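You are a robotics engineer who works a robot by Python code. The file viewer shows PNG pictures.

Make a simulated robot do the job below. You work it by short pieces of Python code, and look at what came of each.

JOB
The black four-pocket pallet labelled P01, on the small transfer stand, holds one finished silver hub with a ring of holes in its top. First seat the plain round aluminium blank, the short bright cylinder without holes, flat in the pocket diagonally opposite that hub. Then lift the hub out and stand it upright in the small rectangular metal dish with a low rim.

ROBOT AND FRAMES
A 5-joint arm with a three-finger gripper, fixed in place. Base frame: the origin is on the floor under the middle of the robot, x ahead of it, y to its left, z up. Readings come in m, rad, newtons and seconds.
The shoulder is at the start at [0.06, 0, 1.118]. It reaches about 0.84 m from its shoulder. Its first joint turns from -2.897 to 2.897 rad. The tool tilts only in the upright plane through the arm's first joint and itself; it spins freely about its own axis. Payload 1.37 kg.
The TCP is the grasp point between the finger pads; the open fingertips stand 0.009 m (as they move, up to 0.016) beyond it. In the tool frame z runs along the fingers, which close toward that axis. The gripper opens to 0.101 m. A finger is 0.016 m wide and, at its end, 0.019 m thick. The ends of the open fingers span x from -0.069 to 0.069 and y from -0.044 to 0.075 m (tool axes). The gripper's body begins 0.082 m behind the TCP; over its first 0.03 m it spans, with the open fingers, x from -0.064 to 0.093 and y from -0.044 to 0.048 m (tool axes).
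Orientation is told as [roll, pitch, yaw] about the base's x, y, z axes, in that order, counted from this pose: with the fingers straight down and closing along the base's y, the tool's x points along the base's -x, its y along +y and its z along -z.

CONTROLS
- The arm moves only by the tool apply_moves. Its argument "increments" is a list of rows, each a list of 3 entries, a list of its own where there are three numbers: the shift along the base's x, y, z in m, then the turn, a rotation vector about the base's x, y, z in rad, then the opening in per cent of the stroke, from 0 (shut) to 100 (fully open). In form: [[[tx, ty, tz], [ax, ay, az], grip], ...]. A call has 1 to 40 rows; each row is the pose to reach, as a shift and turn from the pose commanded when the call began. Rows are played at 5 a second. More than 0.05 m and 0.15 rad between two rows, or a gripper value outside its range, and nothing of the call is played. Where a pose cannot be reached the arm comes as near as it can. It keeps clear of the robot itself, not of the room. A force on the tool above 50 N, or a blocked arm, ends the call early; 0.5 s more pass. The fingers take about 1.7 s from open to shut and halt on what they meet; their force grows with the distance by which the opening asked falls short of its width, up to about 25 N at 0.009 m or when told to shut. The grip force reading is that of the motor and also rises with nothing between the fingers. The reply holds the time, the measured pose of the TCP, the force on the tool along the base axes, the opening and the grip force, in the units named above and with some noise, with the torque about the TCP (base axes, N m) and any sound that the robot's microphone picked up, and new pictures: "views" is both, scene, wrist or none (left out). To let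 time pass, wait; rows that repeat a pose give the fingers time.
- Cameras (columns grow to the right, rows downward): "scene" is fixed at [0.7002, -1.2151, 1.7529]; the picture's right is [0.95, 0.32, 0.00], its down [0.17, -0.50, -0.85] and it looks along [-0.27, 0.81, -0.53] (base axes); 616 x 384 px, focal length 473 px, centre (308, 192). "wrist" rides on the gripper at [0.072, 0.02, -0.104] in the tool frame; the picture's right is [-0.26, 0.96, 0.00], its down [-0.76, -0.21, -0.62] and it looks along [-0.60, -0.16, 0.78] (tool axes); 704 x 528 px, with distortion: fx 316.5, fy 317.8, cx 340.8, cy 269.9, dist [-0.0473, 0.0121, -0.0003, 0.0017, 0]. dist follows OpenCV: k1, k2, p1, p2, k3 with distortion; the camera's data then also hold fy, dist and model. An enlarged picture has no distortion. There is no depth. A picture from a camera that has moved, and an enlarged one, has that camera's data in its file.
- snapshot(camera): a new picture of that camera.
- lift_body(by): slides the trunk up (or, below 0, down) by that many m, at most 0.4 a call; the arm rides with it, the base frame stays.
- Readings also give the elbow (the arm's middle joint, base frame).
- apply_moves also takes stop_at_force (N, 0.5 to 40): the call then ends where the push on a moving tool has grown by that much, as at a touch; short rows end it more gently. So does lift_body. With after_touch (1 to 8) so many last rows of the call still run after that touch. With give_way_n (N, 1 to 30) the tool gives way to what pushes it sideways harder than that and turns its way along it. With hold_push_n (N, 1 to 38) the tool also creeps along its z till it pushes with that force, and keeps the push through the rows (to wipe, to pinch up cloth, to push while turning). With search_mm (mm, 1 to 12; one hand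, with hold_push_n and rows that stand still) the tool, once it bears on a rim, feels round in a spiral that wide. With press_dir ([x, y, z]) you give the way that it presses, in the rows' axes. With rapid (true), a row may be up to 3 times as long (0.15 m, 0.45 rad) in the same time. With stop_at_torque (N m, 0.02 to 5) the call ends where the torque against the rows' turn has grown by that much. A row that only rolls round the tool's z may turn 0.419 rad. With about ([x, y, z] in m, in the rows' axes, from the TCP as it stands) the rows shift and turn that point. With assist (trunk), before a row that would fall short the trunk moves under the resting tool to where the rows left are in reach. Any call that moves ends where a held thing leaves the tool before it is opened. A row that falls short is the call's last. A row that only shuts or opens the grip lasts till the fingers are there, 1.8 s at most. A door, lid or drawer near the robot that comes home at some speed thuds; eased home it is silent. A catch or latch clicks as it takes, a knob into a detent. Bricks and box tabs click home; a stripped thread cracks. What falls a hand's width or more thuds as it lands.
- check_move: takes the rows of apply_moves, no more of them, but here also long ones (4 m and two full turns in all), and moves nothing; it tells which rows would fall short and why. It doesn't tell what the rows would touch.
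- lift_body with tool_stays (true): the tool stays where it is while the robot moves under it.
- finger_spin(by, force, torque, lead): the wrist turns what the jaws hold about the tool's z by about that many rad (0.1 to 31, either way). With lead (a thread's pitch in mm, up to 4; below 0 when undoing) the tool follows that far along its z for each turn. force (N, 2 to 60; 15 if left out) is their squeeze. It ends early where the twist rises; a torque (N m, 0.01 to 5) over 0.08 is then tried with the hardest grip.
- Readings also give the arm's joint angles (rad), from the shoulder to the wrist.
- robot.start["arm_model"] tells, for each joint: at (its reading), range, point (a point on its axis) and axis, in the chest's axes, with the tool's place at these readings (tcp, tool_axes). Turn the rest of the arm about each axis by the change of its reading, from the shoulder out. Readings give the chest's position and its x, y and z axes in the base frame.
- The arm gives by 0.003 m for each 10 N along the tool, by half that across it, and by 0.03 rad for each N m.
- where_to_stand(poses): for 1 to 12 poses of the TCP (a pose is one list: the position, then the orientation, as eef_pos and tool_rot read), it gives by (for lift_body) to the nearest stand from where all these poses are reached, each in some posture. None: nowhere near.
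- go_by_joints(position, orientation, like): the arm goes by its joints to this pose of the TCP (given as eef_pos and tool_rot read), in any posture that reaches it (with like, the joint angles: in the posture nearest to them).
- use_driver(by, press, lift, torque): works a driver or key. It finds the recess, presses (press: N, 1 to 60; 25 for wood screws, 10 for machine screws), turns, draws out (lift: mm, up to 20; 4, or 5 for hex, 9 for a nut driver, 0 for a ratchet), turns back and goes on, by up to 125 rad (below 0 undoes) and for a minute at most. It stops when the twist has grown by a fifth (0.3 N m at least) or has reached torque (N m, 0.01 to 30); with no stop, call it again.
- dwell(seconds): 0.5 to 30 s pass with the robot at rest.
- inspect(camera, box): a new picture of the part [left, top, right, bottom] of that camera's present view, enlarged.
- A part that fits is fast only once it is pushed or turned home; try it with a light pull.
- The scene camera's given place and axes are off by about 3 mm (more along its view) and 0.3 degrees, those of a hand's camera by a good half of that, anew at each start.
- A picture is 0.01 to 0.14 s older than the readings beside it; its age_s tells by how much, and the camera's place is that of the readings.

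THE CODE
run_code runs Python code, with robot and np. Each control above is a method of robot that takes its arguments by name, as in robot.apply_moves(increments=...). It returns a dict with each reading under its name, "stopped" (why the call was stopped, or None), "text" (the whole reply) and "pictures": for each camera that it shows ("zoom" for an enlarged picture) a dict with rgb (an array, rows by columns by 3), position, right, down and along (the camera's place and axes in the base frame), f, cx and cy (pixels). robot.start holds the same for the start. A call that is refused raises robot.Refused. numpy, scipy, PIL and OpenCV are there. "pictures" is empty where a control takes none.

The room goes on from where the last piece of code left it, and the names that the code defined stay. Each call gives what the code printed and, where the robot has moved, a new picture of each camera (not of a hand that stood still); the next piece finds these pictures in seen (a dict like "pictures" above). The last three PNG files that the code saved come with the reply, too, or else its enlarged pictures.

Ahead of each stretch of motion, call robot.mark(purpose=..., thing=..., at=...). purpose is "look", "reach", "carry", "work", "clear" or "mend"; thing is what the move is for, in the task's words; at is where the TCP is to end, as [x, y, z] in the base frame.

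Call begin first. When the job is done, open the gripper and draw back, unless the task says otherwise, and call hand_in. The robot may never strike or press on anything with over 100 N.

Request:
begin()

```text
The code runs in /workdir/runs/start0.
clock: 0.0
eef_pos: [0.1784, -0.2416, 1.3506]
tool_rot: [-0.002, 0.0, 0.001]
contact_force: [1.0, -1.1, -0.1]
torque: [0.01, 0.0, 0.02]
opening: 0.0983
grip_force: 0.1
joint angles: [1.112, 0.01, 0.0, 1.182, 0.0, 1.951, -1.112]
elbow: [0.0782, -0.0345, 1.4569]
trunk travel left (down, up): [-0.517, 0.073]
chest position: [-0.0003, -0.0, 1.1182]
chest axes: [[1.0, 0.0, 0.0009], [0.0, 1.0, -0.0002], [-0.0009, 0.0002, 1.0]]
at 0 s; pictures: scene, wrist
```

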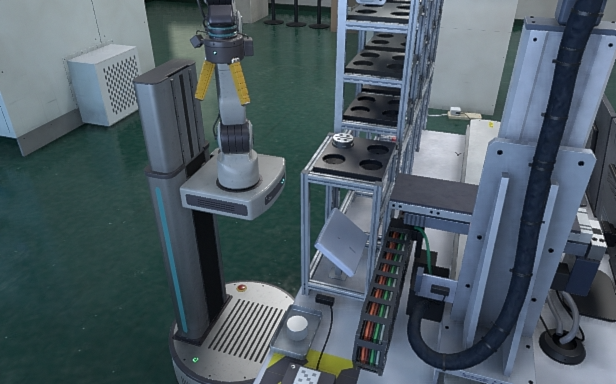

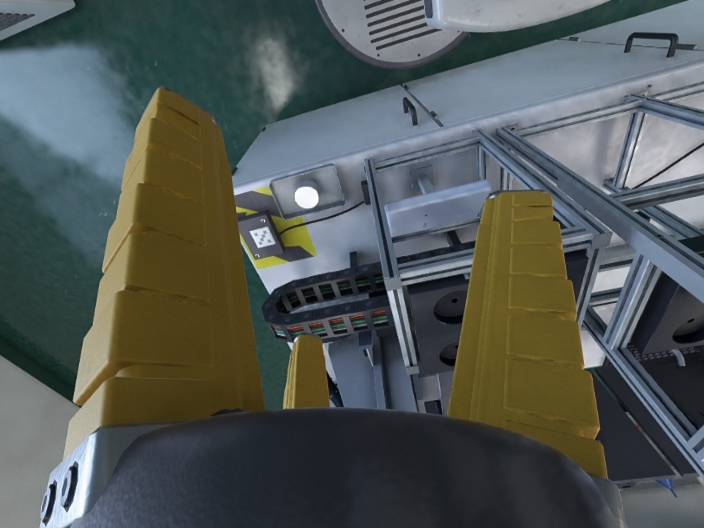

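```python
import pprint
s=robot.start
print({k:v for k,v in s.items() if k not in('pictures',)})
for c,p in s['pictures'].items():
    print(c,{k:v for k,v in p.items() if k!='rgb'})
a=robot.inspect(camera='scene',box=[300,115,420,195])
b=robot.inspect(camera='scene',box=[250,290,370,380])
c=robot.inspect(camera='wrist',box=[230,150,380,260])
```

```text
{'stopped': None, 'text': 'clock: 0.0\neef_pos: [0.1784, -0.2416, 1.3506]\ntool_rot: [-0.002, 0.0, 0.001]\ncontact_force: [1.0, -1.1, -0.1]\ntorque: [0.01, 0.0, 0.02]\nopening: 0.0983\ngrip_force: 0.1\njoint angles: [1.112, 0.01, 0.0, 1.182, 0.0, 1.951, -1.112]\nelbow: [0.0782, -0.0345, 1.4569]\ntrunk travel left (down, up): [-0.517, 0.073]\nchest position: [-0.0003, -0.0, 1.1182]\nchest axes: [[1.0, 0.0, 0.0009], [0.0, 1.0, -0.0002], [-0.0009, 0.0002, 1.0]]', 'clock': 0.0, 'eef_pos': [0.1784, -0.2416, 1.3506], 'tool_rot': [-0.002, 0.0, 0.001], 'contact_force': [1.0, -1.1, -0.1], 'torque': [0.01, 0.0, 0.02], 'opening': 0.0983, 'grip_force': 0.1, 'joint angles': [1.112, 0.01, 0.0, 1.182, 0.0, 1.951, -1.112], 'elbow': [0.0782, -0.0345, 1.4569], 'trunk travel left (down, up)': [-0.517, 0.073], 'chest position': [-0.0003, -0.0, 1.1182], 'chest axes': [[1.0, 0.0, 0.0009], [0.0, 1.0, -0.0002], [-0.0009, 0.0002, 1.0]], 'arm_model': {'at': [1.11265, 0.00977, 0.0, 1.18089, 0.0, 1.95093, -1.11265], 'range': [[-2.86234, 2.86234], [-1.46608, 2.05949], [0.0, 0.0], [0.03491, 2.56563], [0.0, 0.0], [-2.00713, 2.00713], [-3.00197, 3.00197]], 'point': [[0.0608, -0.0002, -0.1563], [0.061, -0.0002, 0.0], [0.0615, -0.0011, 0.1014], [0.0782, -0.0347, 0.3374], [0.1071, -0.0932, 0.4011], [0.1807, -0.2423, 0.4675], [0.1806, -0.2422, 0.3975]], 'axis': [[-0.0009, 0.0002, -1.0], [0.8968, 0.4424, -0.0007], [0.0, 0.0, 0.0], [0.8968, 0.4424, -0.0007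], [0.0, 0.0, 0.0], [0.8968, 0.4424, -0.0007], [-0.0009, 0.0002, -1.0]], 'slides': [False, False, False, False, False, False, False], 'tcp': [0.1805, -0.2422, 0.2326], 'tool_axes': [[-1.0, 0.0, 0.0009], [0.0, 1.0, 0.0002], [-0.0009, 0.0002, -1.0]]}}
scene {'position': array([ 0.7002, -1.2151,  1.7529]), 'right': array([0.9485, 0.3169, 0.    ]), 'down': array([ 0.1671, -0.5001, -0.8497]), 'along': array([-0.2692,  0.8059, -0.5273]), 'f': 473.0, 'cx': 308.0, 'cy': 192.0, 'age_s': 0.082}
wrist {'position': array([ 0.106 , -0.2211,  1.4559]), 'right': array([ 2.635e-01,  9.647e-01, -9.000e-04]), 'down': array([ 0.756 , -0.2059,  0.6213]), 'along': array([ 0.5992, -0.1643, -0.7836]), 'f': 316.5, 'cx': 340.8, 'cy': 269.9, 'fy': 317.8, 'dist': array([-0.0473,  0.0121, -0.0003,  0.0017,  0.    ]), 'model': 'radial', 'age_s': 0.094}
at 0 s; pictures: 002_zoom.png, 003_zoom.png, 004_zoom.png
```

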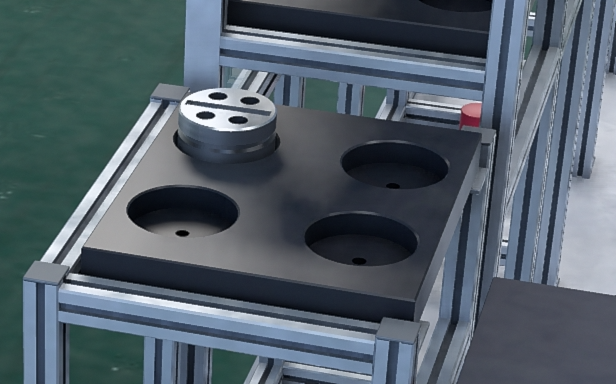

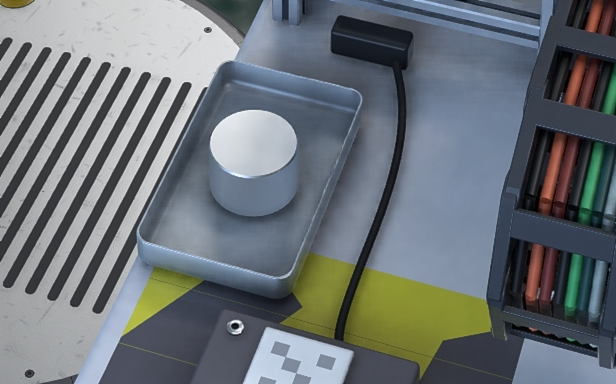

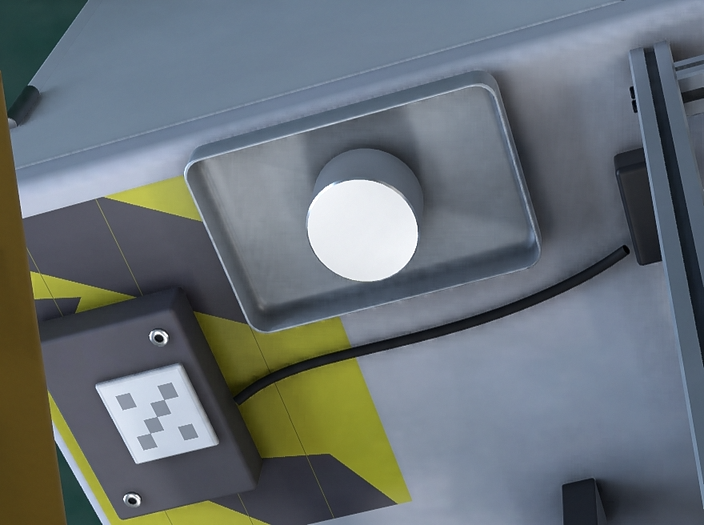

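```python
import cv2
from PIL import Image
def ray(p,u,v):
    if 'dist' in p and p.get('dist') is not None:
        K=np.array([[p['f'],0,p['cx']],[0,p.get('fy',p['f']),p['cy']],[0,0,1]])
        x,y=cv2.undistortPoints(np.array([[[u,v]]],float),K,np.array(p['dist']))[0,0]
    else:
        x=(u-p['cx'])/p['f'];y=(v-p['cy'])/p.get('fy',p['f'])
    d=x*np.array(p['right'])+y*np.array(p['down'])+np.array(p['along'])
    return np.array(p['position']),d/np.linalg.norm(d)
def tri(*obs):
    A=np.zeros((3,3));B=np.zeros(3);R=[ray(*o) for o in obs]
    for o,d in R:
        M=np.eye(3)-np.outer(d,d);A+=M;B+=M@o
    X=np.linalg.solve(A,B)
    return X.round(4),[round(float(np.linalg.norm(np.cross(X-o,d))),4) for o,d in R]
def onz(p,u,v,z):
    o,d=ray(p,u,v);return o+d*(z-o[2])/d[2]
def proj(p,X):
    X=np.atleast_2d(X)-np.array(p['position'])
    c=np.stack([X@np.array(p[k]) for k in('right','down','along')],1)
    K=np.array([[p['f'],0,p['cx']],[0,p.get('fy',p['f']),p['cy']],[0,0,1]])
    d=np.array(p['dist']) if p.get('dist') is not None else np.zeros(5)
    return cv2.projectPoints(c,np.zeros(3),np.zeros(3),K,d)[0][:,0]
A=a['pictures']['zoom'];B=b['pictures']['zoom'];C=c['pictures']['zoom']
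print({k:v for k,v in A.items() if k!='rgb'});print({k:v for k,v in C.items() if k!='rgb'})
print('blank top',tri((B,253.5,143.5),(C,362,230)))
print('dish', tri((B,226,62),(C,490,72)),tri((B,361,93),(C,540,266)),tri((B,290,279),(C,255,331)),tri((B,139,240),(C,186,159)))
print('screw',tri((B,235,326),(C,159,338)))
d=robot.inspect(camera='wrist',box=[370,250,530,420]);D=d['pictures']['zoom']
e=robot.inspect(camera='scene',box=[270,100,450,320]);E=e['pictures']['zoom']
f=robot.inspect(camera='scene',box=[170,0,290,130]);F=f['pictures']['zoom']
```

```text
{'position': array([ 0.7002, -1.2151,  1.7529]), 'right': array([0.9485, 0.3169, 0.    ]), 'down': array([ 0.1671, -0.5001, -0.8497]), 'along': array([-0.2692,  0.8059, -0.5273]), 'f': 2270.5, 'cx': 58.4, 'cy': 369.6, 'age_s': 0.082}
{'position': array([ 0.106 , -0.2211,  1.4559]), 'right': array([ 2.635e-01,  9.647e-01, -9.000e-04]), 'down': array([ 0.756 , -0.2059,  0.6213]), 'along': array([ 0.5992, -0.1643, -0.7836]), 'f': 1467.4, 'cx': 521.3, 'cy': 565.7, 'age_s': 0.094}
blank top (array([ 0.3922, -0.3815,  0.7882]), [0.0007, 0.0007])
dish (array([ 0.3424, -0.3012,  0.7655]), [0.0005, 0.0005]) (array([ 0.4403, -0.3045,  0.7732]), [0.0019, 0.0019]) (array([ 0.4411, -0.459 ,  0.7698]), [0.0006, 0.0006]) (array([ 0.344 , -0.4575,  0.7661]), [0.0002, 0.0002])
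screw (array([ 0.4255, -0.5065,  0.7795]), [0.001, 0.001])
at 0 s; pictures: 005_zoom.png, 006_zoom.png, 007_zoom.png
```

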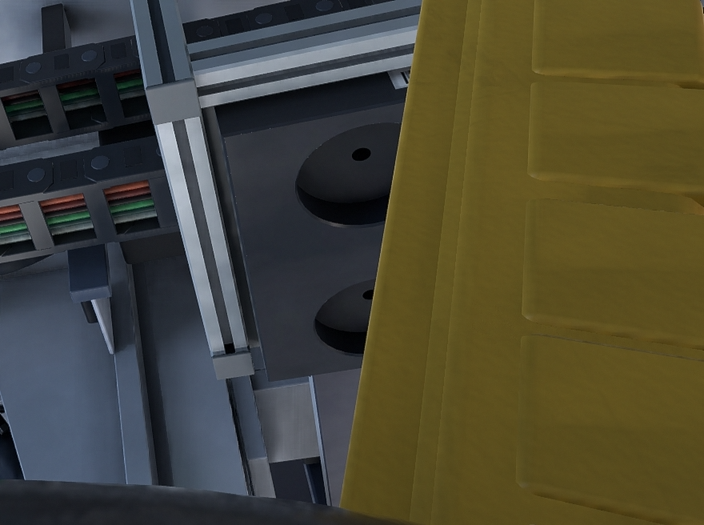

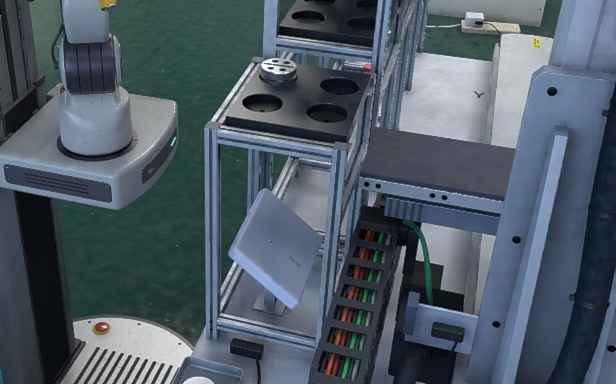

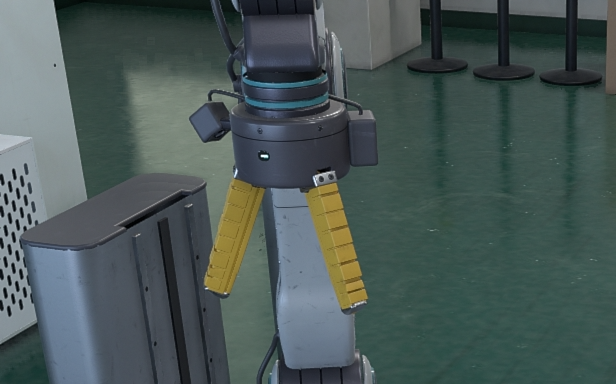

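```python
print('post NL',tri((A,46,272),(D,175,100)))
print('post NR',tri((A,401,330),(D,234,364)))
print('hole NL',tri((A,182,233),(D,361,154)))
print('hole NR',tri((A,359,261),(D,369,295)))
print('pal corner NL',tri((A,82,248),(D,221,136)))
print('pal corner NR',tri((A,416,302),(D,268,381)))
def big(p,box,k,name):
    im=Image.fromarray(p['rgb']).crop(box);im=im.resize((im.width*k,im.height*k),Image.BICUBIC);im.save(name)
g=robot.inspect(camera='scene',box=[315,125,395,180]);G=g['pictures']['zoom']
h=robot.inspect(camera='scene',box=[320,0,460,140]);H=h['pictures']['zoom']
```

```text
post NL (array([ 0.3634, -0.2259,  1.1655]), [0.0007, 0.0007])
post NR (array([ 0.552 , -0.2253,  1.1645]), [0.0003, 0.0003])
hole NL (array([ 0.4177, -0.1548,  1.1616]), [0.0005, 0.0005])
hole NR (array([ 0.516 , -0.1553,  1.1615]), [0.0002, 0.0002])
pal corner NL (array([ 0.3785, -0.2111,  1.1749]), [0.0007, 0.0007])
pal corner NR (array([ 0.5563, -0.2105,  1.1739]), [0.0001, 0.0001])
at 0 s; pictures: 008_zoom.png, 009_zoom.png
```

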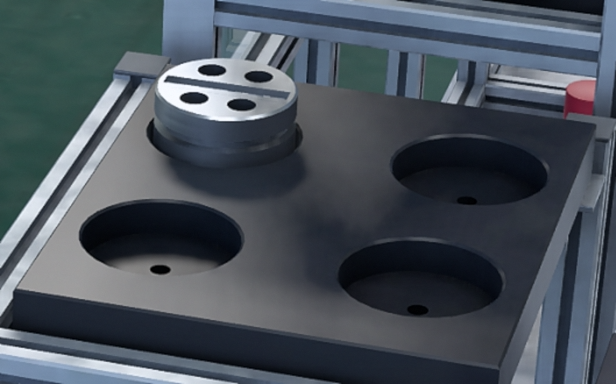

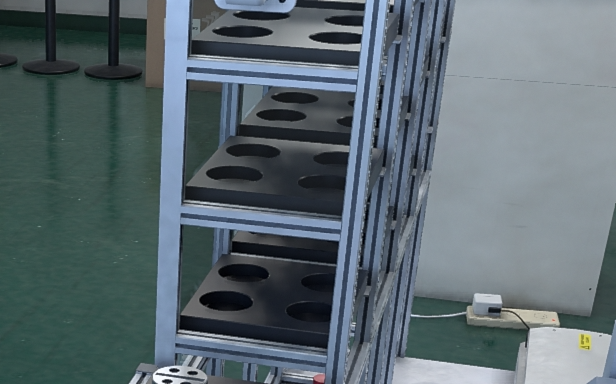

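```python
from scipy.optimize import least_squares
def circ(p,pts,z):
    P=np.array([onz(p,u,v,z)[:2] for u,v in pts])
    r=least_squares(lambda x:np.linalg.norm(P-x[:2],axis=1)-x[2],[*P.mean(0),0.025])
    return r.x.round(4),np.abs(r.fun).max().round(4)
zt=1.1745
print('NL',circ(G,[(79,235),(161,199),(244,237),(161,275),(100,212),(225,259)],zt))
print('NR',circ(G,[(338,276),(421,237),(504,280),(421,318)],zt))
print('FR',circ(G,[(390,166),(468,134),(549,172),(470,206)],zt))
print('FL',circ(G,[(147,130),(302,135),(225,168),(160,151),(290,154)],zt))
for z in(1.19,1.195,1.2,1.205):
    print('hub',z,circ(G,[(154,88),(225,58),(296,92),(225,121)],z))
print('blank',circ(B,[(210,143),(254,110),(297,144),(254,177)],0.7882),circ(C,[(306,229),(362,179),(418,232),(362,281)],0.7882))
for uv in [(14,291),(500,368),(596,122)]: print(onz(G,*uv,zt))
print('post FL',onz(G,142,64,1.165))
print('blank bottom')
for z in (0.745,0.75,0.755):print(z,onz(B,254,215,z),onz(C,372,148,z))
W=s['pictures']['wrist'];S=s['pictures']['scene']
i=robot.inspect(camera='wrist',box=[450,60,704,330]);I=i['pictures']['zoom']
big(S,(290,0,616,230),3,'s.png')
Image.fromarray(I['rgb']).save('i.png')
```

```text
NL (array([ 0.4171, -0.1535,  0.0302]), np.float64(0.0011))
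NR (array([ 0.516 , -0.1539,  0.0307]), np.float64(0.0005))
FR (array([ 0.5157, -0.0621,  0.031 ]), np.float64(0.0003))
FL (array([ 0.4172, -0.0614,  0.0307]), np.float64(0.0))
hub 1.19 (array([ 0.4147, -0.0537,  0.0286]), np.float64(0.0005))
hub 1.195 (array([ 0.4172, -0.064 ,  0.0284]), np.float64(0.0005))
hub 1.2 (array([ 0.4198, -0.0744,  0.0281]), np.float64(0.0005))
hub 1.205 (array([ 0.4223, -0.0847,  0.0278]), np.float64(0.0005))
blank (array([ 0.3914, -0.3816,  0.0274]), np.float64(0.0001)) (array([ 0.3934, -0.3814,  0.0273]), np.float64(0.0002))
[ 0.37805228 -0.21157662  1.1745    ]
[ 0.55620875 -0.21088181  1.1745    ]
[ 0.55537483 -0.00457171  1.1745    ]
post FL [0.36269119 0.01038184 1.165     ]
blank bottom
0.745 [ 0.39781578 -0.40014782  0.745     ] [ 0.37040842 -0.37199281  0.745     ]
0.75 [ 0.39931585 -0.40419064  0.75      ] [ 0.36854875 -0.37093153  0.75      ]
0.755 [ 0.40081592 -0.40823347  0.755     ] [ 0.36668907 -0.36987025  0.755     ]
at 0 s; pictures: s.png, i.png
```

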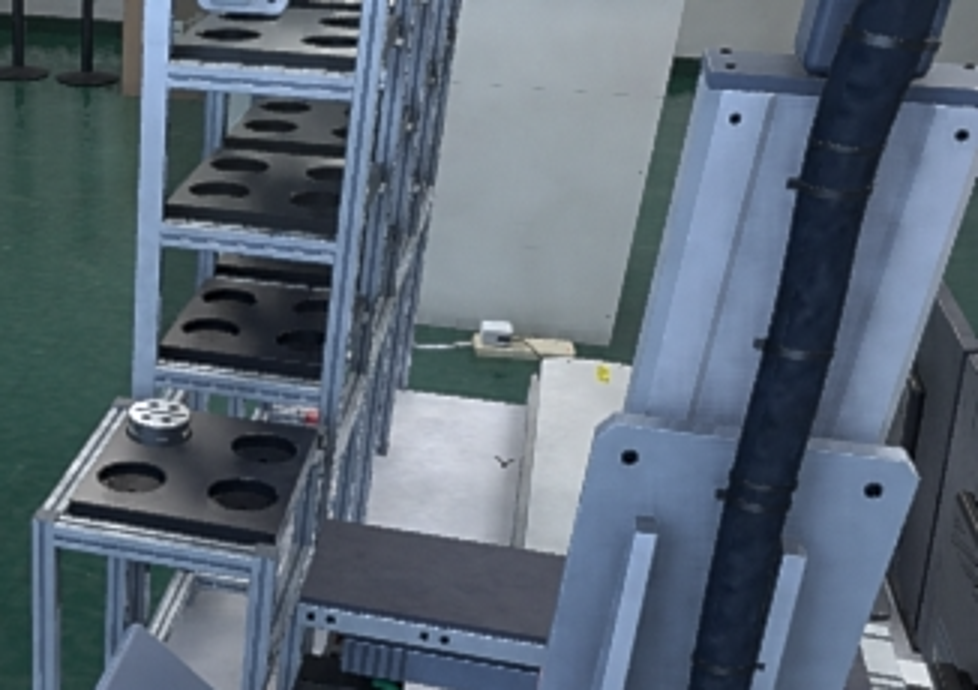

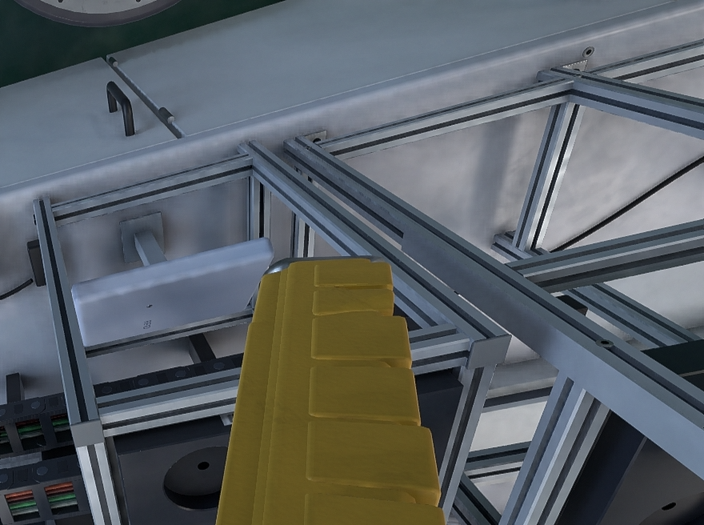

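```python
print(robot.where_to_stand(poses=[[0.392,-0.3815,0.785,0,0,0],[0.516,-0.154,1.245,0,0,0],[0.417,-0.061,1.245,0,0,0],[0.40,-0.38,1.245,0,0,0]])['text'])
p0=np.array(s['eef_pos'])
def rows_to(P,g=100): return [[list(map(float,np.array(p)-p0)),[0,0,0],g] for p in P]
print(robot.check_move(increments=rows_to([[0.3,-0.38,1.1],[0.392,-0.3815,0.87],[0.392,-0.3815,0.785],[0.392,-0.3815,1.24],[0.516,-0.154,1.24],[0.516,-0.154,1.19],[0.417,-0.061,1.24]]))['text'])
j=robot.inspect(camera='scene',box=[335,0,415,50])
k=robot.inspect(camera='scene',box=[180,20,280,110]);Kz=k['pictures']['zoom']
l=robot.inspect(camera='scene',box=[170,80,310,225])
```

```text
by: None
would fall short: row 4, 5 (row 4: joint 4 at its end (1 is at the shoulder); short by 0.024 m and 0.0 rad; another posture of the arm reaches the last pose; with assist the robot looks for a place from which the rows are in reach)
at 0 s; pictures: scene, wrist, 013_zoom.png, 014_zoom.png, 015_zoom.png
```

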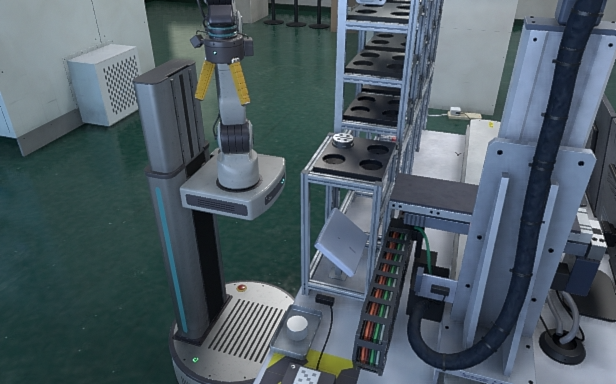

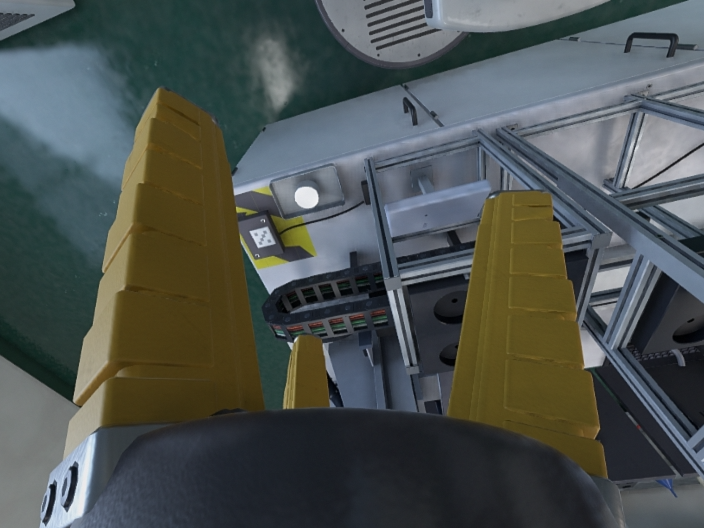

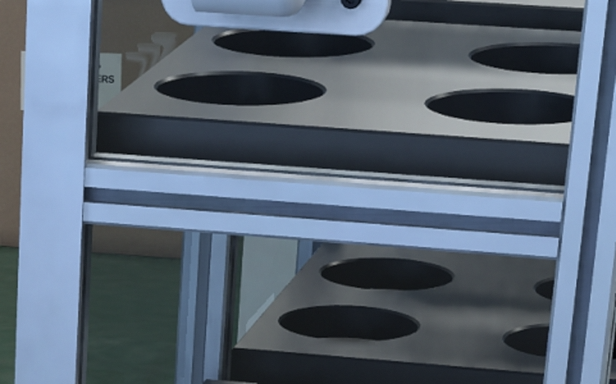

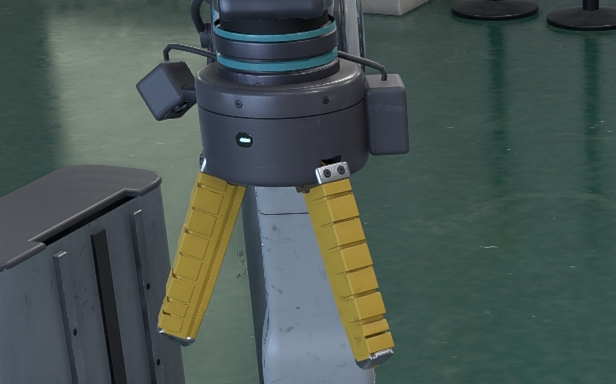

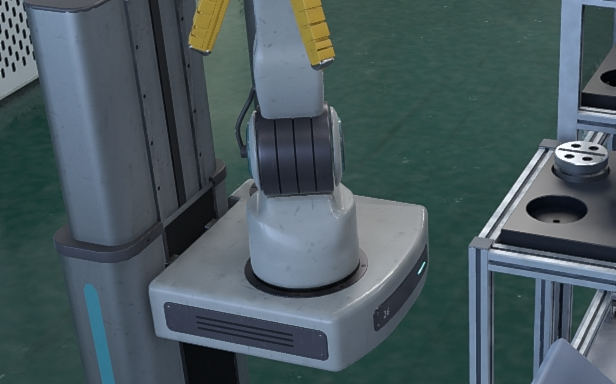

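```python
T={'dish':[0.392,-0.3815,0.785,0,0,0],'NRup':[0.516,-0.154,1.235,0,0,0],'NR':[0.516,-0.154,1.19,0,0,0],'FLup':[0.417,-0.061,1.24,0,0,0],'via':[0.36,-0.34,1.235,0,0,0]}
for k_,v in T.items(): print(k_,robot.where_to_stand(poses=[v])['text'])
print('all',robot.where_to_stand(poses=list(T.values()))['text'])
for z in (1.20,1.21,1.22,1.23,1.24):
    print(z,robot.check_move(increments=rows_to([[0.516,-0.154,z]]))['text'])
# rack post
print(tri((I,488,350),(G,142,64)))
for uv in [(340,0),(334,130),(347,0),(342,128)]:
    o,d=ray(S,*uv)
    print(uv,[ (o+d*(y-o[1])/d[1]).round(3) for y in (0.04,0.06)])
for uv in [(403,253),(540,352),(704,490),(290,150)]:
    o,d=ray(I,*uv)
    print(uv,[ (o+d*(x-o[0])/d[0]).round(3) for x in (0.35,0.36)])
```

```text
dish by: -0.1
NRup by: None
NR by: 0.0
FLup by: 0.0
via by: 0.0
all by: None
1.2 every row is in reach
1.21 every row is in reach
1.22 every row is in reach
1.23 every row is in reach
1.24 every row is in reach
(array([0.363 , 0.0087, 1.1656]), [0.0002, 0.0002])
(340, 0) [array([0.368, 0.04 , 1.531]), array([0.363, 0.06 , 1.527])]
(334, 130) [array([0.363, 0.04 , 1.166]), array([0.357, 0.06 , 1.156])]
(347, 0) [array([0.386, 0.04 , 1.532]), array([0.381, 0.06 , 1.528])]
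(342, 128) [array([0.387, 0.04 , 1.176]), array([0.382, 0.06 , 1.166])]
(403, 253) [array([0.35 , 0.014, 1.061]), array([0.36 , 0.023, 1.045])]
(540, 352) [array([0.35 , 0.016, 1.19 ]), array([0.36 , 0.026, 1.179])]
(704, 490) [array([0.35 , 0.011, 1.289]), array([0.36 , 0.02 , 1.282])]
(290, 150) [array([0.35 , 0.03 , 0.819]), array([0.36 , 0.04 , 0.793])]
at 0 s; pictures: scene, wrist
```

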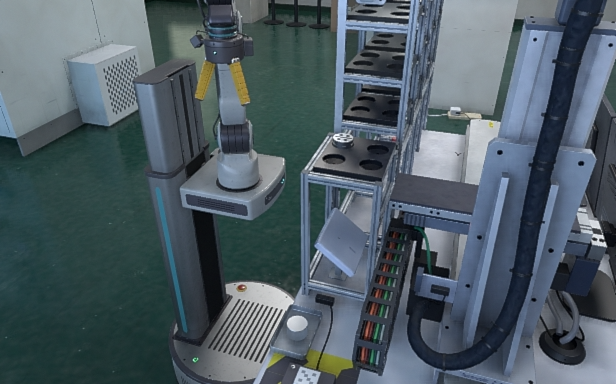

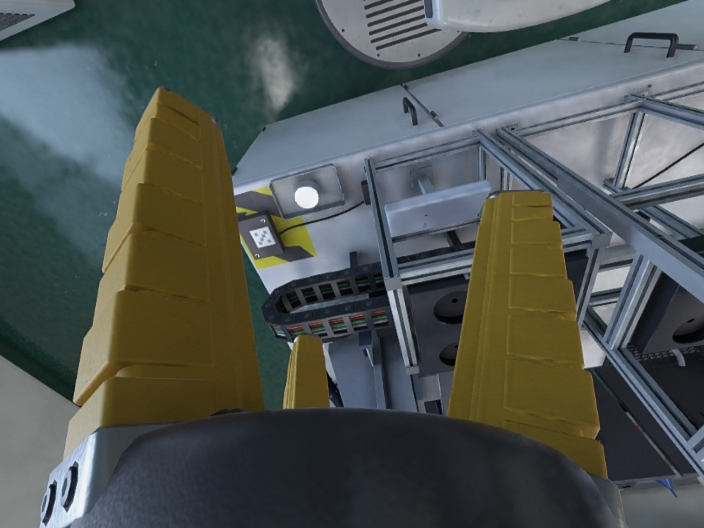

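```python
n=np.array([0.8968,0.4424,0]) # arm's left
for nm,X,p in [('elbow',[0.0782,-0.0345,1.4569],F),('wrist',[0.1807,-0.2423,1.5857],F),('flange',[0.1806,-0.2422,1.5157],F),('tcp',p0,F)]:
    print(nm,proj(p,[np.array(X)+n*t for t in(-0.05,0,0.03,0.04,0.05,0.06)]).round(0).tolist())
# finger tips
print('tip -x side', tri((Kz,178,338),(W,188,103)))
print('tip +x side', tri((Kz,376,364),(W,307,336)))
print('tip inner/outer', tri((Kz,190,344),(W,220,124)),tri((Kz,160,331),(W,160,88)))
```

```text
elbow [[246.0, 84.0], [302.0, 82.0], [335.0, 81.0], [346.0, 80.0], [357.0, 80.0], [368.0, 80.0]]
wrist [[213.0, -27.0], [284.0, -28.0], [325.0, -29.0], [339.0, -30.0], [353.0, -30.0], [367.0, -30.0]]
flange [[225.0, 74.0], [293.0, 72.0], [333.0, 71.0], [346.0, 70.0], [360.0, 70.0], [373.0, 69.0]]
tcp [[247.0, 285.0], [309.0, 282.0], [346.0, 280.0], [359.0, 279.0], [371.0, 279.0], [383.0, 278.0]]
tip -x side (array([ 0.1122, -0.274 ,  1.3447]), [0.0, 0.0])
tip +x side (array([ 0.2327, -0.2741,  1.3436]), [0.0012, 0.0012])
tip inner/outer (array([ 0.1195, -0.27  ,  1.3405]), [0.0023, 0.0023]) (array([ 0.105 , -0.2784,  1.3493]), [0.001, 0.001])
at 0 s; pictures: none, as the robot has not moved
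```

```python
from scipy.interpolate import BSpline
def curve(ctrl,vmax=0.044,acc=0.012,vend=0.004):
    ctrl=np.array(ctrl,float);n=len(ctrl);k=min(3,n-1)
    t=np.r_[[0]*k,np.linspace(0,1,n-k+1),[1]*k]
    P=BSpline(t,ctrl,k)(np.linspace(0,1,2001))
    L=np.r_[0,np.cumsum(np.linalg.norm(np.diff(P,axis=0),axis=1))]
    for N in range(1,200):
        i=np.arange(N)
        st=np.minimum(np.minimum(vend+acc*(i+.3),vend+acc*0.7*(N-1-i)),vmax)
        if st.sum()>=L[-1]:break
    sN=np.cumsum(st)*L[-1]/st.sum()
    return np.stack([np.interp(sN,L,P[:,j]) for j in range(3)],1)
def mk(P,ref,g0,g1=None,rot=(0,0,0)):
    g1=g0 if g1 is None else g1;N=len(P)
    return [[[float(x) for x in p-ref],[float(x)*(i+1)/N for x in rot],float(g0+(g1-g0)*(i+1)/N)] for i,p in enumerate(P)]
def show(r): print({k:r[k] for k in('stopped','clock','eef_pos','tool_rot','contact_force','torque','opening','grip_force','joint angles','chest position') if k in r}); 
P=curve([p0,[0.25,-0.36,1.22],[0.37,-0.395,1.02],[0.3925,-0.3815,0.92],[0.3925,-0.3815,0.845]])
rows=mk(P,p0,100,80);print(len(rows),robot.check_move(increments=rows)['text'])
robot.mark(purpose='reach',thing='aluminium blank',at=[0.3925,-0.3815,0.786])
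r=robot.apply_moves(increments=rows,views='both');print(r['text'])
W1=r['pictures']['wrist']
```

```text
18 every row is in reach
clock: 4.0
eef_pos: [0.3922, -0.3813, 0.845]
tool_rot: [0.004, 0.003, -0.001]
contact_force: [-0.1, -0.4, -0.4]
torque: [-0.04, 0.0, 0.03]
opening: 0.0805
grip_force: 1.1
joint angles: [0.853, 1.044, 0.0, 1.393, 0.0, 0.707, -0.852]
elbow: [0.2651, -0.2315, 1.2584]
joints allow a turn about the tool's z of: [3.84, -2.094]
trunk travel left (down, up): [-0.517, 0.073]
chest position: [0.0004, -0.0015, 1.1189]
chest axes: [[1.0, 0.0, 0.0001], [0.0, 1.0, 0.0005], [-0.0001, -0.0005, 1.0]]
at 4 s; pictures: scene, wrist
```

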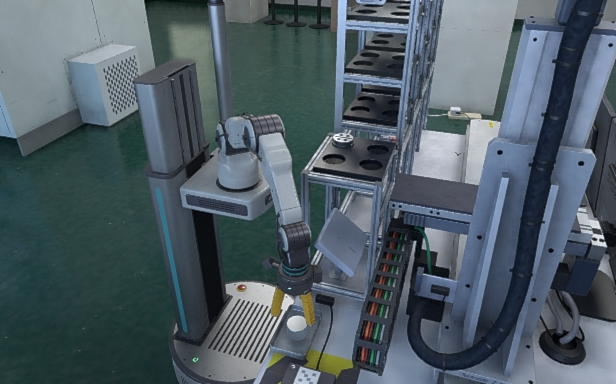

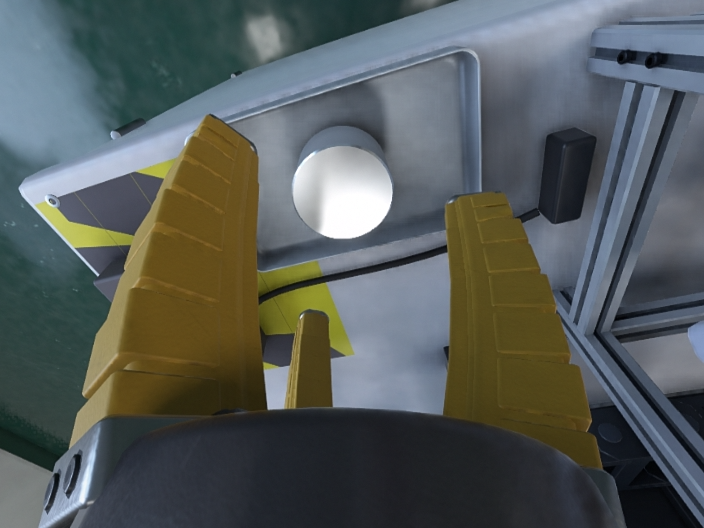

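```python
z1=robot.inspect(camera='wrist',box=[260,110,420,250])['pictures']['zoom']
z2=robot.inspect(camera='scene',box=[250,280,350,365])['pictures']['zoom']
z3=robot.inspect(camera='wrist',box=[200,30,520,290])['pictures']['zoom']
```

```text
at 4 s; pictures: 032_zoom.png, 033_zoom.png, 034_zoom.png
```

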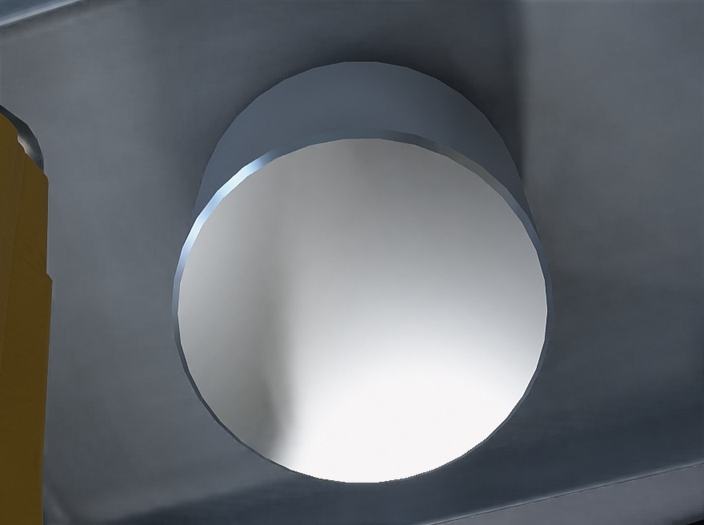

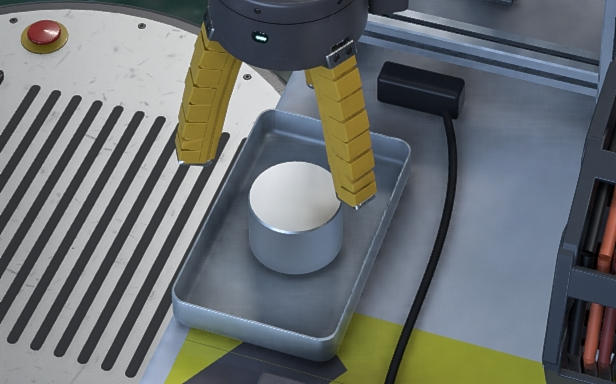

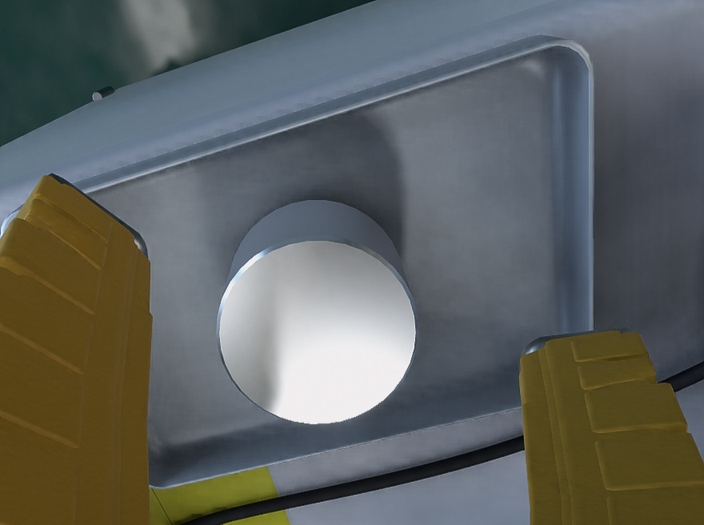

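```python
top=[(178,310),(362,138),(547,312),(362,483),(233,191),(490,187),(497,430),(237,438)]
for z in(0.785,0.788,0.791):
    print(z,circ(z1,top,z),circ(B,[(210,143),(254,110),(297,144),(254,177)],z),circ(C,[(306,229),(362,179),(418,232),(362,281)],z), circ(z1,[(172,310),(362,129),(553,312),(226,182),(497,180)],z-0.001))
bot=[(362,61),(215,148),(280,84),(445,84),(511,155)]
for z in(0.748,0.751,0.754,0.757):
    Pq=np.array([onz(z1,*q,z)[:2] for q in bot]);print(z,circ(z1,bot,z),Pq[0])
# rim lines
for z in(0.765,0.768,0.771,0.774):
    print(z,'near x',[onz(z3,*q,z)[0].round(4) for q in[(100,191),(520,52)]],[onz(B,*q,z)[0].round(4) for q in[(143,228),(218,71)]],
      'far x',[onz(z3,*q,z)[0].round(4) for q in[(200,482),(510,408)]],[onz(B,*q,z)[0].round(4) for q in[(360,106),(297,266)]],
      '+y',[onz(z3,*q,z)[1].round(4) for q in[(592,100),(592,320)]],[onz(B,*q,z)[1].round(4) for q in[(240,62),(350,87)]])
print('tips',tri((z2,193,165),(z3,102,208)), tri((z2,359,206),(W1,313,311)))
```

```text
0.785 (array([ 0.3947, -0.3801,  0.0278]), np.float64(0.0002)) (array([ 0.3904, -0.3788,  0.0274]), np.float64(0.0001)) (array([ 0.3948, -0.3821,  0.0275]), np.float64(0.0002)) (array([ 0.3946, -0.3801,  0.0289]), np.float64(0.0001))
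0.788 (array([ 0.3933, -0.3797,  0.0273]), np.float64(0.0002)) (array([ 0.3914, -0.3814,  0.0274]), np.float64(0.0001)) (array([ 0.3935, -0.3814,  0.0273]), np.float64(0.0002)) (array([ 0.3932, -0.3798,  0.0283]), np.float64(0.0001))
0.791 (array([ 0.3919, -0.3794,  0.0268]), np.float64(0.0002)) (array([ 0.3923, -0.384 ,  0.0273]), np.float64(0.0001)) (array([ 0.3922, -0.3807,  0.0272]), np.float64(0.0002)) (array([ 0.3919, -0.3794,  0.0278]), np.float64(0.0001))
0.748 (array([ 0.3949, -0.3802,  0.0291]), np.float64(0.0001)) [ 0.36676768 -0.37241131]
0.751 (array([ 0.3938, -0.3799,  0.0286]), np.float64(0.0001)) [ 0.36606647 -0.37224315]
0.754 (array([ 0.3927, -0.3796,  0.0282]), np.float64(0.0001)) [ 0.36536527 -0.372075  ]
0.757 (array([ 0.3916, -0.3793,  0.0278]), np.float64(0.0001)) [ 0.36466407 -0.37190684]
0.765 near x [np.float64(0.3449), np.float64(0.3433)] [np.float64(0.3427), np.float64(0.3404)] far x [np.float64(0.447), np.float64(0.4452)] [np.float64(0.4395), np.float64(0.4412)] +y [np.float64(-0.2979), np.float64(-0.2977)] [np.float64(-0.2974), np.float64(-0.2957)]
0.768 near x [np.float64(0.3445), np.float64(0.343)] [np.float64(0.3438), np.float64(0.3415)] far x [np.float64(0.445), np.float64(0.4432)] [np.float64(0.4403), np.float64(0.442)] +y [np.float64(-0.2989), np.float64(-0.2987)] [np.float64(-0.3002), np.float64(-0.2985)]
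0.771 near x [np.float64(0.3441), np.float64(0.3426)] [np.float64(0.3449), np.float64(0.3426)] far x [np.float64(0.4429), np.float64(0.4411)] [np.float64(0.4411), np.float64(0.4428)] +y [np.float64(-0.2999), np.float64(-0.2997)] [np.float64(-0.303), np.float64(-0.3013)]
0.774 near x [np.float64(0.3436), np.float64(0.3422)] [np.float64(0.346), np.float64(0.3437)] far x [np.float64(0.4408), np.float64(0.4391)] [np.float64(0.4419), np.float64(0.4436)] +y [np.float64(-0.3009), np.float64(-0.3008)] [np.float64(-0.3058), np.float64(-0.3041)]
tips (array([ 0.3391, -0.4084,  0.8237]), [0.0006, 0.0006]) (array([ 0.4392, -0.4091,  0.8246]), [0.0007, 0.0007])
at 4 s; pictures: none, as the robot has not moved
```

```python
cmd=np.array([0.3925,-0.3815,0.845])
tg=np.array([0.3932,-0.3801,0.786])
P=curve([cmd,[tg[0],tg[1],0.82],tg],vmax=0.02,acc=0.008,vend=0.003)
rows=mk(P,cmd,80,76)
r=robot.apply_moves(increments=rows);show(r);cmd=tg.copy()
if not r['stopped'] and abs(r['contact_force'][2])<4:
    r=robot.apply_moves(increments=[[[0,0,0],[0,0,0],42]],views='both');print(r['text'])
    z4=robot.inspect(camera='scene',box=[255,285,345,360])['pictures']['zoom']
    z5=robot.inspect(camera='wrist',box=[230,160,470,370])['pictures']['zoom']
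```

```text
{'stopped': None, 'clock': 5.8, 'eef_pos': [0.3946, -0.3807, 0.7855], 'tool_rot': [-0.002, -0.002, -0.002], 'contact_force': [1.0, -0.4, -0.3], 'torque': [0.01, -0.01, 0.0], 'opening': 0.0758, 'grip_force': 2.0, 'joint angles': [0.85, 1.176, 0.0, 1.347, 0.0, 0.616, -0.85], 'chest position': [0.0004, -0.0016, 1.1189]}
clock: 7.0
eef_pos: [0.3926, -0.3807, 0.7869]
tool_rot: [-0.002, -0.002, -0.002]
contact_force: [0.4, 0.7, 1.8]
mean force: [0.18, 0.36, 0.59]
torque: [-0.06, 0.08, -0.01]
opening: 0.0496
grip_force: 25.6
joint angles: [0.852, 1.175, 0.0, 1.347, 0.0, 0.618, -0.85]
elbow: [0.2756, -0.2439, 1.2145]
joints allow a turn about the tool's z of: [3.84, -2.094]
trunk travel left (down, up): [-0.517, 0.073]
chest position: [0.0004, -0.0014, 1.1189]
chest axes: [[1.0, 0.0, 0.0001], [0.0, 1.0, 0.0004], [-0.0001, -0.0004, 1.0]]
at 7 s; pictures: scene, wrist, 037_zoom.png, 038_zoom.png
```

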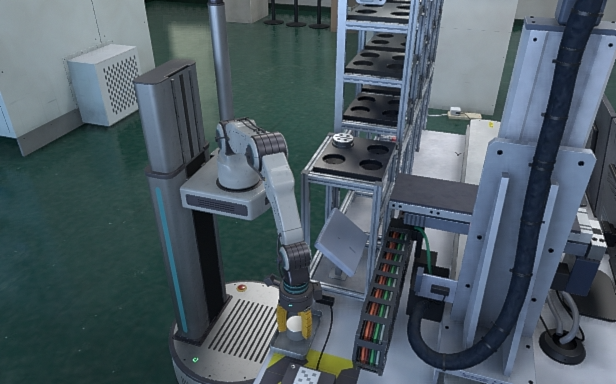

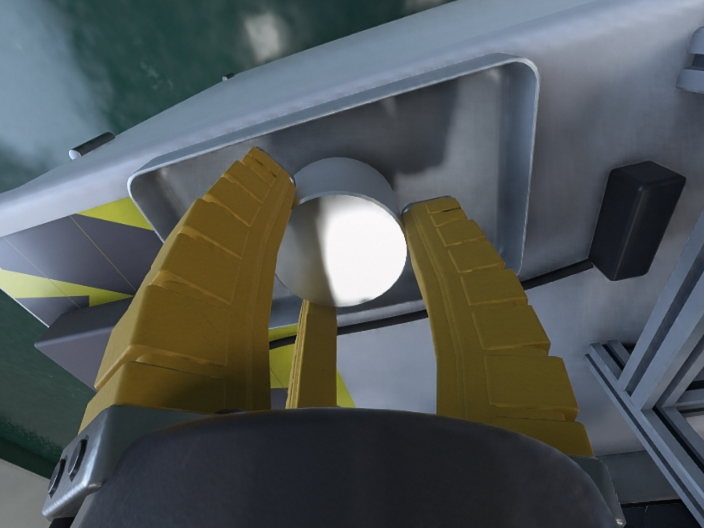

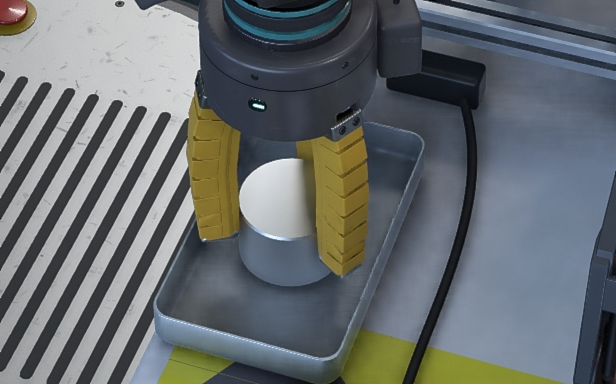

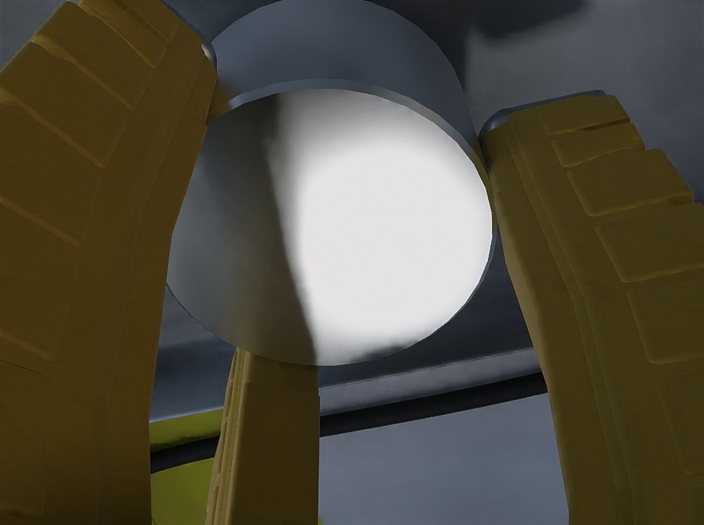

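```python
Wg=r['pictures']['wrist']
tp=[(320,89),(230,111),(420,116),(470,160),(492,226),(460,310),(400,349),(335,365),(240,349),(190,315)]
for z in(0.787,0.7885,0.790):print(z,circ(z5,tp,z))
tg=np.array([0.5155,-0.154,1.226])
P=curve([cmd,[0.3932,-0.3801,0.87],[0.38,-0.38,1.02],[0.36,-0.36,1.2],[0.385,-0.315,1.25],[0.47,-0.22,1.243],tg])
print(P.round(3).tolist())
rows=mk(P,cmd,42);ck=robot.check_move(increments=rows)['text'];print(len(rows),ck)
if ck.startswith('every'):
    robot.mark(purpose='carry',thing='aluminium blank',at=[0.516,-0.154,1.194])
    r=robot.apply_moves(increments=rows,views='both');print(r['text']);cmd=tg.copy()
    W2=r['pictures']['wrist']
    z6=robot.inspect(camera='scene',box=[315,110,415,185])['pictures']['zoom']
    z7=robot.inspect(camera='wrist',box=[230,100,470,320])['pictures']['zoom']
```

```text
0.787 (array([ 0.3944, -0.3823,  0.0278]), np.float64(0.0003))
0.7885 (array([ 0.3934, -0.3819,  0.0274]), np.float64(0.0003))
0.79 (array([ 0.3923, -0.3816,  0.027 ]), np.float64(0.0003))
[[0.393, -0.38, 0.793], [0.393, -0.38, 0.813], [0.392, -0.38, 0.844], [0.39, -0.38, 0.887], [0.387, -0.379, 0.93], [0.384, -0.378, 0.973], [0.38, -0.377, 1.016], [0.375, -0.374, 1.059], [0.371, -0.37, 1.102], [0.368, -0.363, 1.144], [0.368, -0.353, 1.186], [0.377, -0.333, 1.223], [0.4, -0.301, 1.239], [0.427, -0.268, 1.243], [0.455, -0.235, 1.241], [0.478, -0.206, 1.237], [0.495, -0.183, 1.233], [0.506, -0.167, 1.229], [0.513, -0.157, 1.227], [0.516, -0.154, 1.226]]
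20 every row is in reach
clock: 11.5
eef_pos: [0.5171, -0.1552, 1.2252]
tool_rot: [-0.002, -0.002, -0.002]
contact_force: [0.3, 0.9, -2.6]
torque: [0.0, 0.02, 0.02]
opening: 0.049
grip_force: 25.0
joint angles: [0.326, 0.667, 0.0, 0.654, 0.0, 1.82, -0.325]
elbow: [0.2848, -0.0774, 1.3619]
joints allow a turn about the tool's z of: [3.316, -2.618]
trunk travel left (down, up): [-0.517, 0.073]
chest position: [0.0005, -0.0002, 1.118]
chest axes: [[1.0, 0.0, -0.0004], [0.0, 1.0, -0.0002], [0.0004, 0.0002, 1.0]]
at 11 s; pictures: scene, wrist, 042_zoom.png, 043_zoom.png
```

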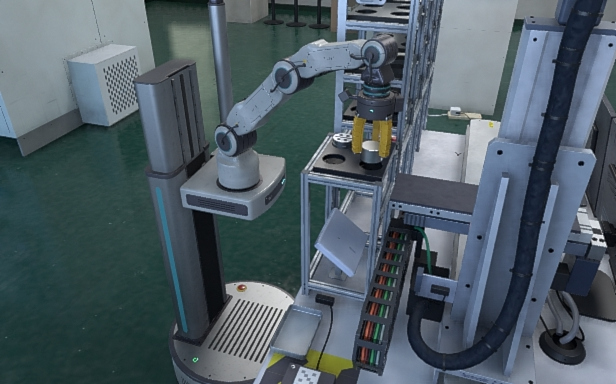

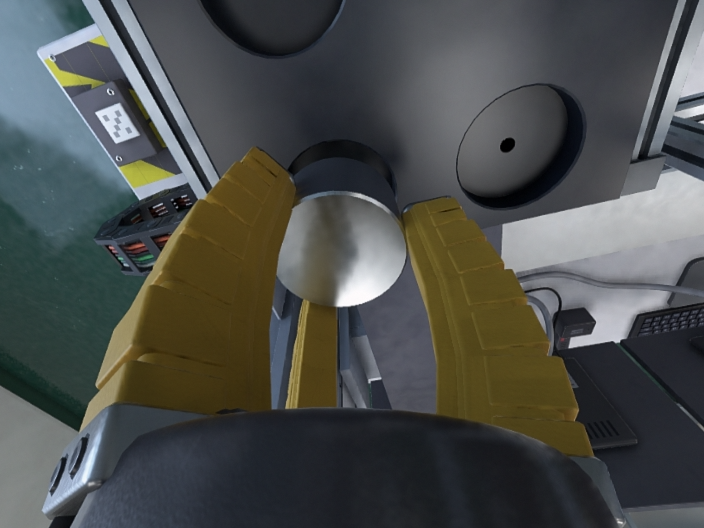

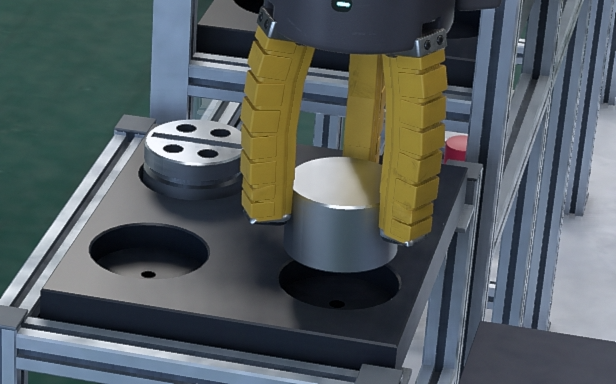

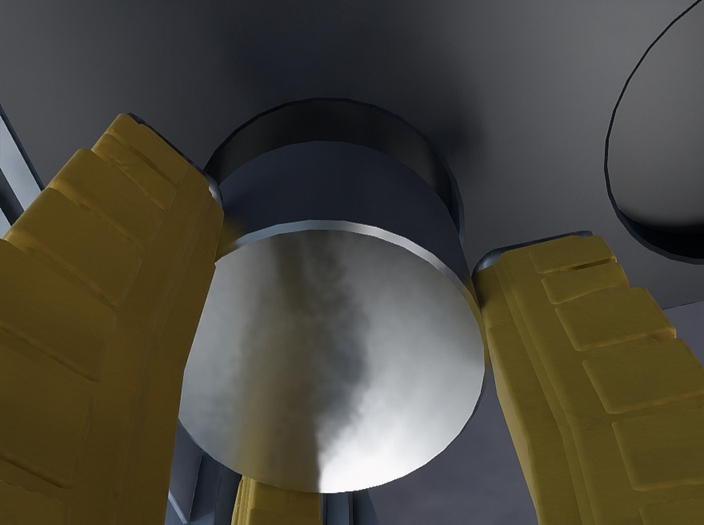

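```python
pk=[(204,168),(238,128),(283,104),(328,97),(380,107),(420,132),(450,170),(464,215)]
FRp=[(456,172),(484,108),(540,83),(585,125),(558,186),(497,209)]
NLp=[(200,0),(225,38),(274,58),(320,39),(346,0)]
for z in(1.171,1.173,1.175,1.177):
    print(z,'NR',circ(z7,pk,z),'FR',circ(W2,FRp,z),'NL',circ(W2,NLp,z),'scene NR',circ(G,[(338,276),(421,237),(504,280),(421,318)],z))
tp=[(325,230),(238,248),(415,254),(465,300),(484,360),(452,440),(395,479),(330,492),(240,475)]
for z in(1.2255,1.227,1.2285):print(z,'top',circ(z7,tp,z))
bt=[(225,179),(270,150),(325,141),(385,153),(430,186),(452,222)]
for z in(1.190,1.192,1.194):print(z,'bot',circ(z7,bt,z),circ(z6,[(284,243),(300,262),(340,271),(380,265),(397,249)],z))
print(z7['position'],W2['position'])
z8=robot.inspect(camera='wrist',box=[440,60,610,220])['pictures']['zoom']
```

```text
1.171 NR (array([ 0.5193, -0.1554,  0.0317]), np.float64(0.0001)) FR (array([ 0.5191, -0.0607,  0.0316]), np.float64(0.0006)) NL (array([ 0.4189, -0.1551,  0.0311]), np.float64(0.0006)) scene NR (array([ 0.5149, -0.1475,  0.0309]), np.float64(0.0005))
1.173 NR (array([ 0.5183, -0.1551,  0.0313]), np.float64(0.0001)) FR (array([ 0.5182, -0.0616,  0.0312]), np.float64(0.0006)) NL (array([ 0.4192, -0.1548,  0.0307]), np.float64(0.0006)) scene NR (array([ 0.5155, -0.1512,  0.0308]), np.float64(0.0005))
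1.175 NR (array([ 0.5174, -0.1548,  0.0309]), np.float64(0.0001)) FR (array([ 0.5173, -0.0626,  0.0308]), np.float64(0.0006)) NL (array([ 0.4196, -0.1546,  0.0303]), np.float64(0.0006)) scene NR (array([ 0.5161, -0.1549,  0.0307]), np.float64(0.0005))
1.177 NR (array([ 0.5165, -0.1546,  0.0305]), np.float64(0.0001)) FR (array([ 0.5164, -0.0635,  0.0304]), np.float64(0.0006)) NL (array([ 0.4199, -0.1543,  0.0299]), np.float64(0.0006)) scene NR (array([ 0.5168, -0.1585,  0.0306]), np.float64(0.0005))
1.2255 top (array([ 0.5194, -0.156 ,  0.0282]), np.float64(0.0002))
1.227 top (array([ 0.5184, -0.1557,  0.0278]), np.float64(0.0002))
1.2285 top (array([ 0.5173, -0.1554,  0.0274]), np.float64(0.0002))
1.19 bot (array([ 0.5184, -0.1556,  0.0286]), np.float64(0.0001)) (array([ 0.5134, -0.1463,  0.028 ]), np.float64(0.0005))
1.192 bot (array([ 0.5174, -0.1553,  0.0282]), np.float64(0.0001)) (array([ 0.5141, -0.1501,  0.0279]), np.float64(0.0005))
1.194 bot (array([ 0.5163, -0.1549,  0.0278]), np.float64(0.0001)) (array([ 0.5148, -0.1539,  0.0278]), np.float64(0.0005))
[ 0.445  -0.1337  1.3314] [ 0.445  -0.1337  1.3314]
at 11 s; pictures: 045_zoom.png
```

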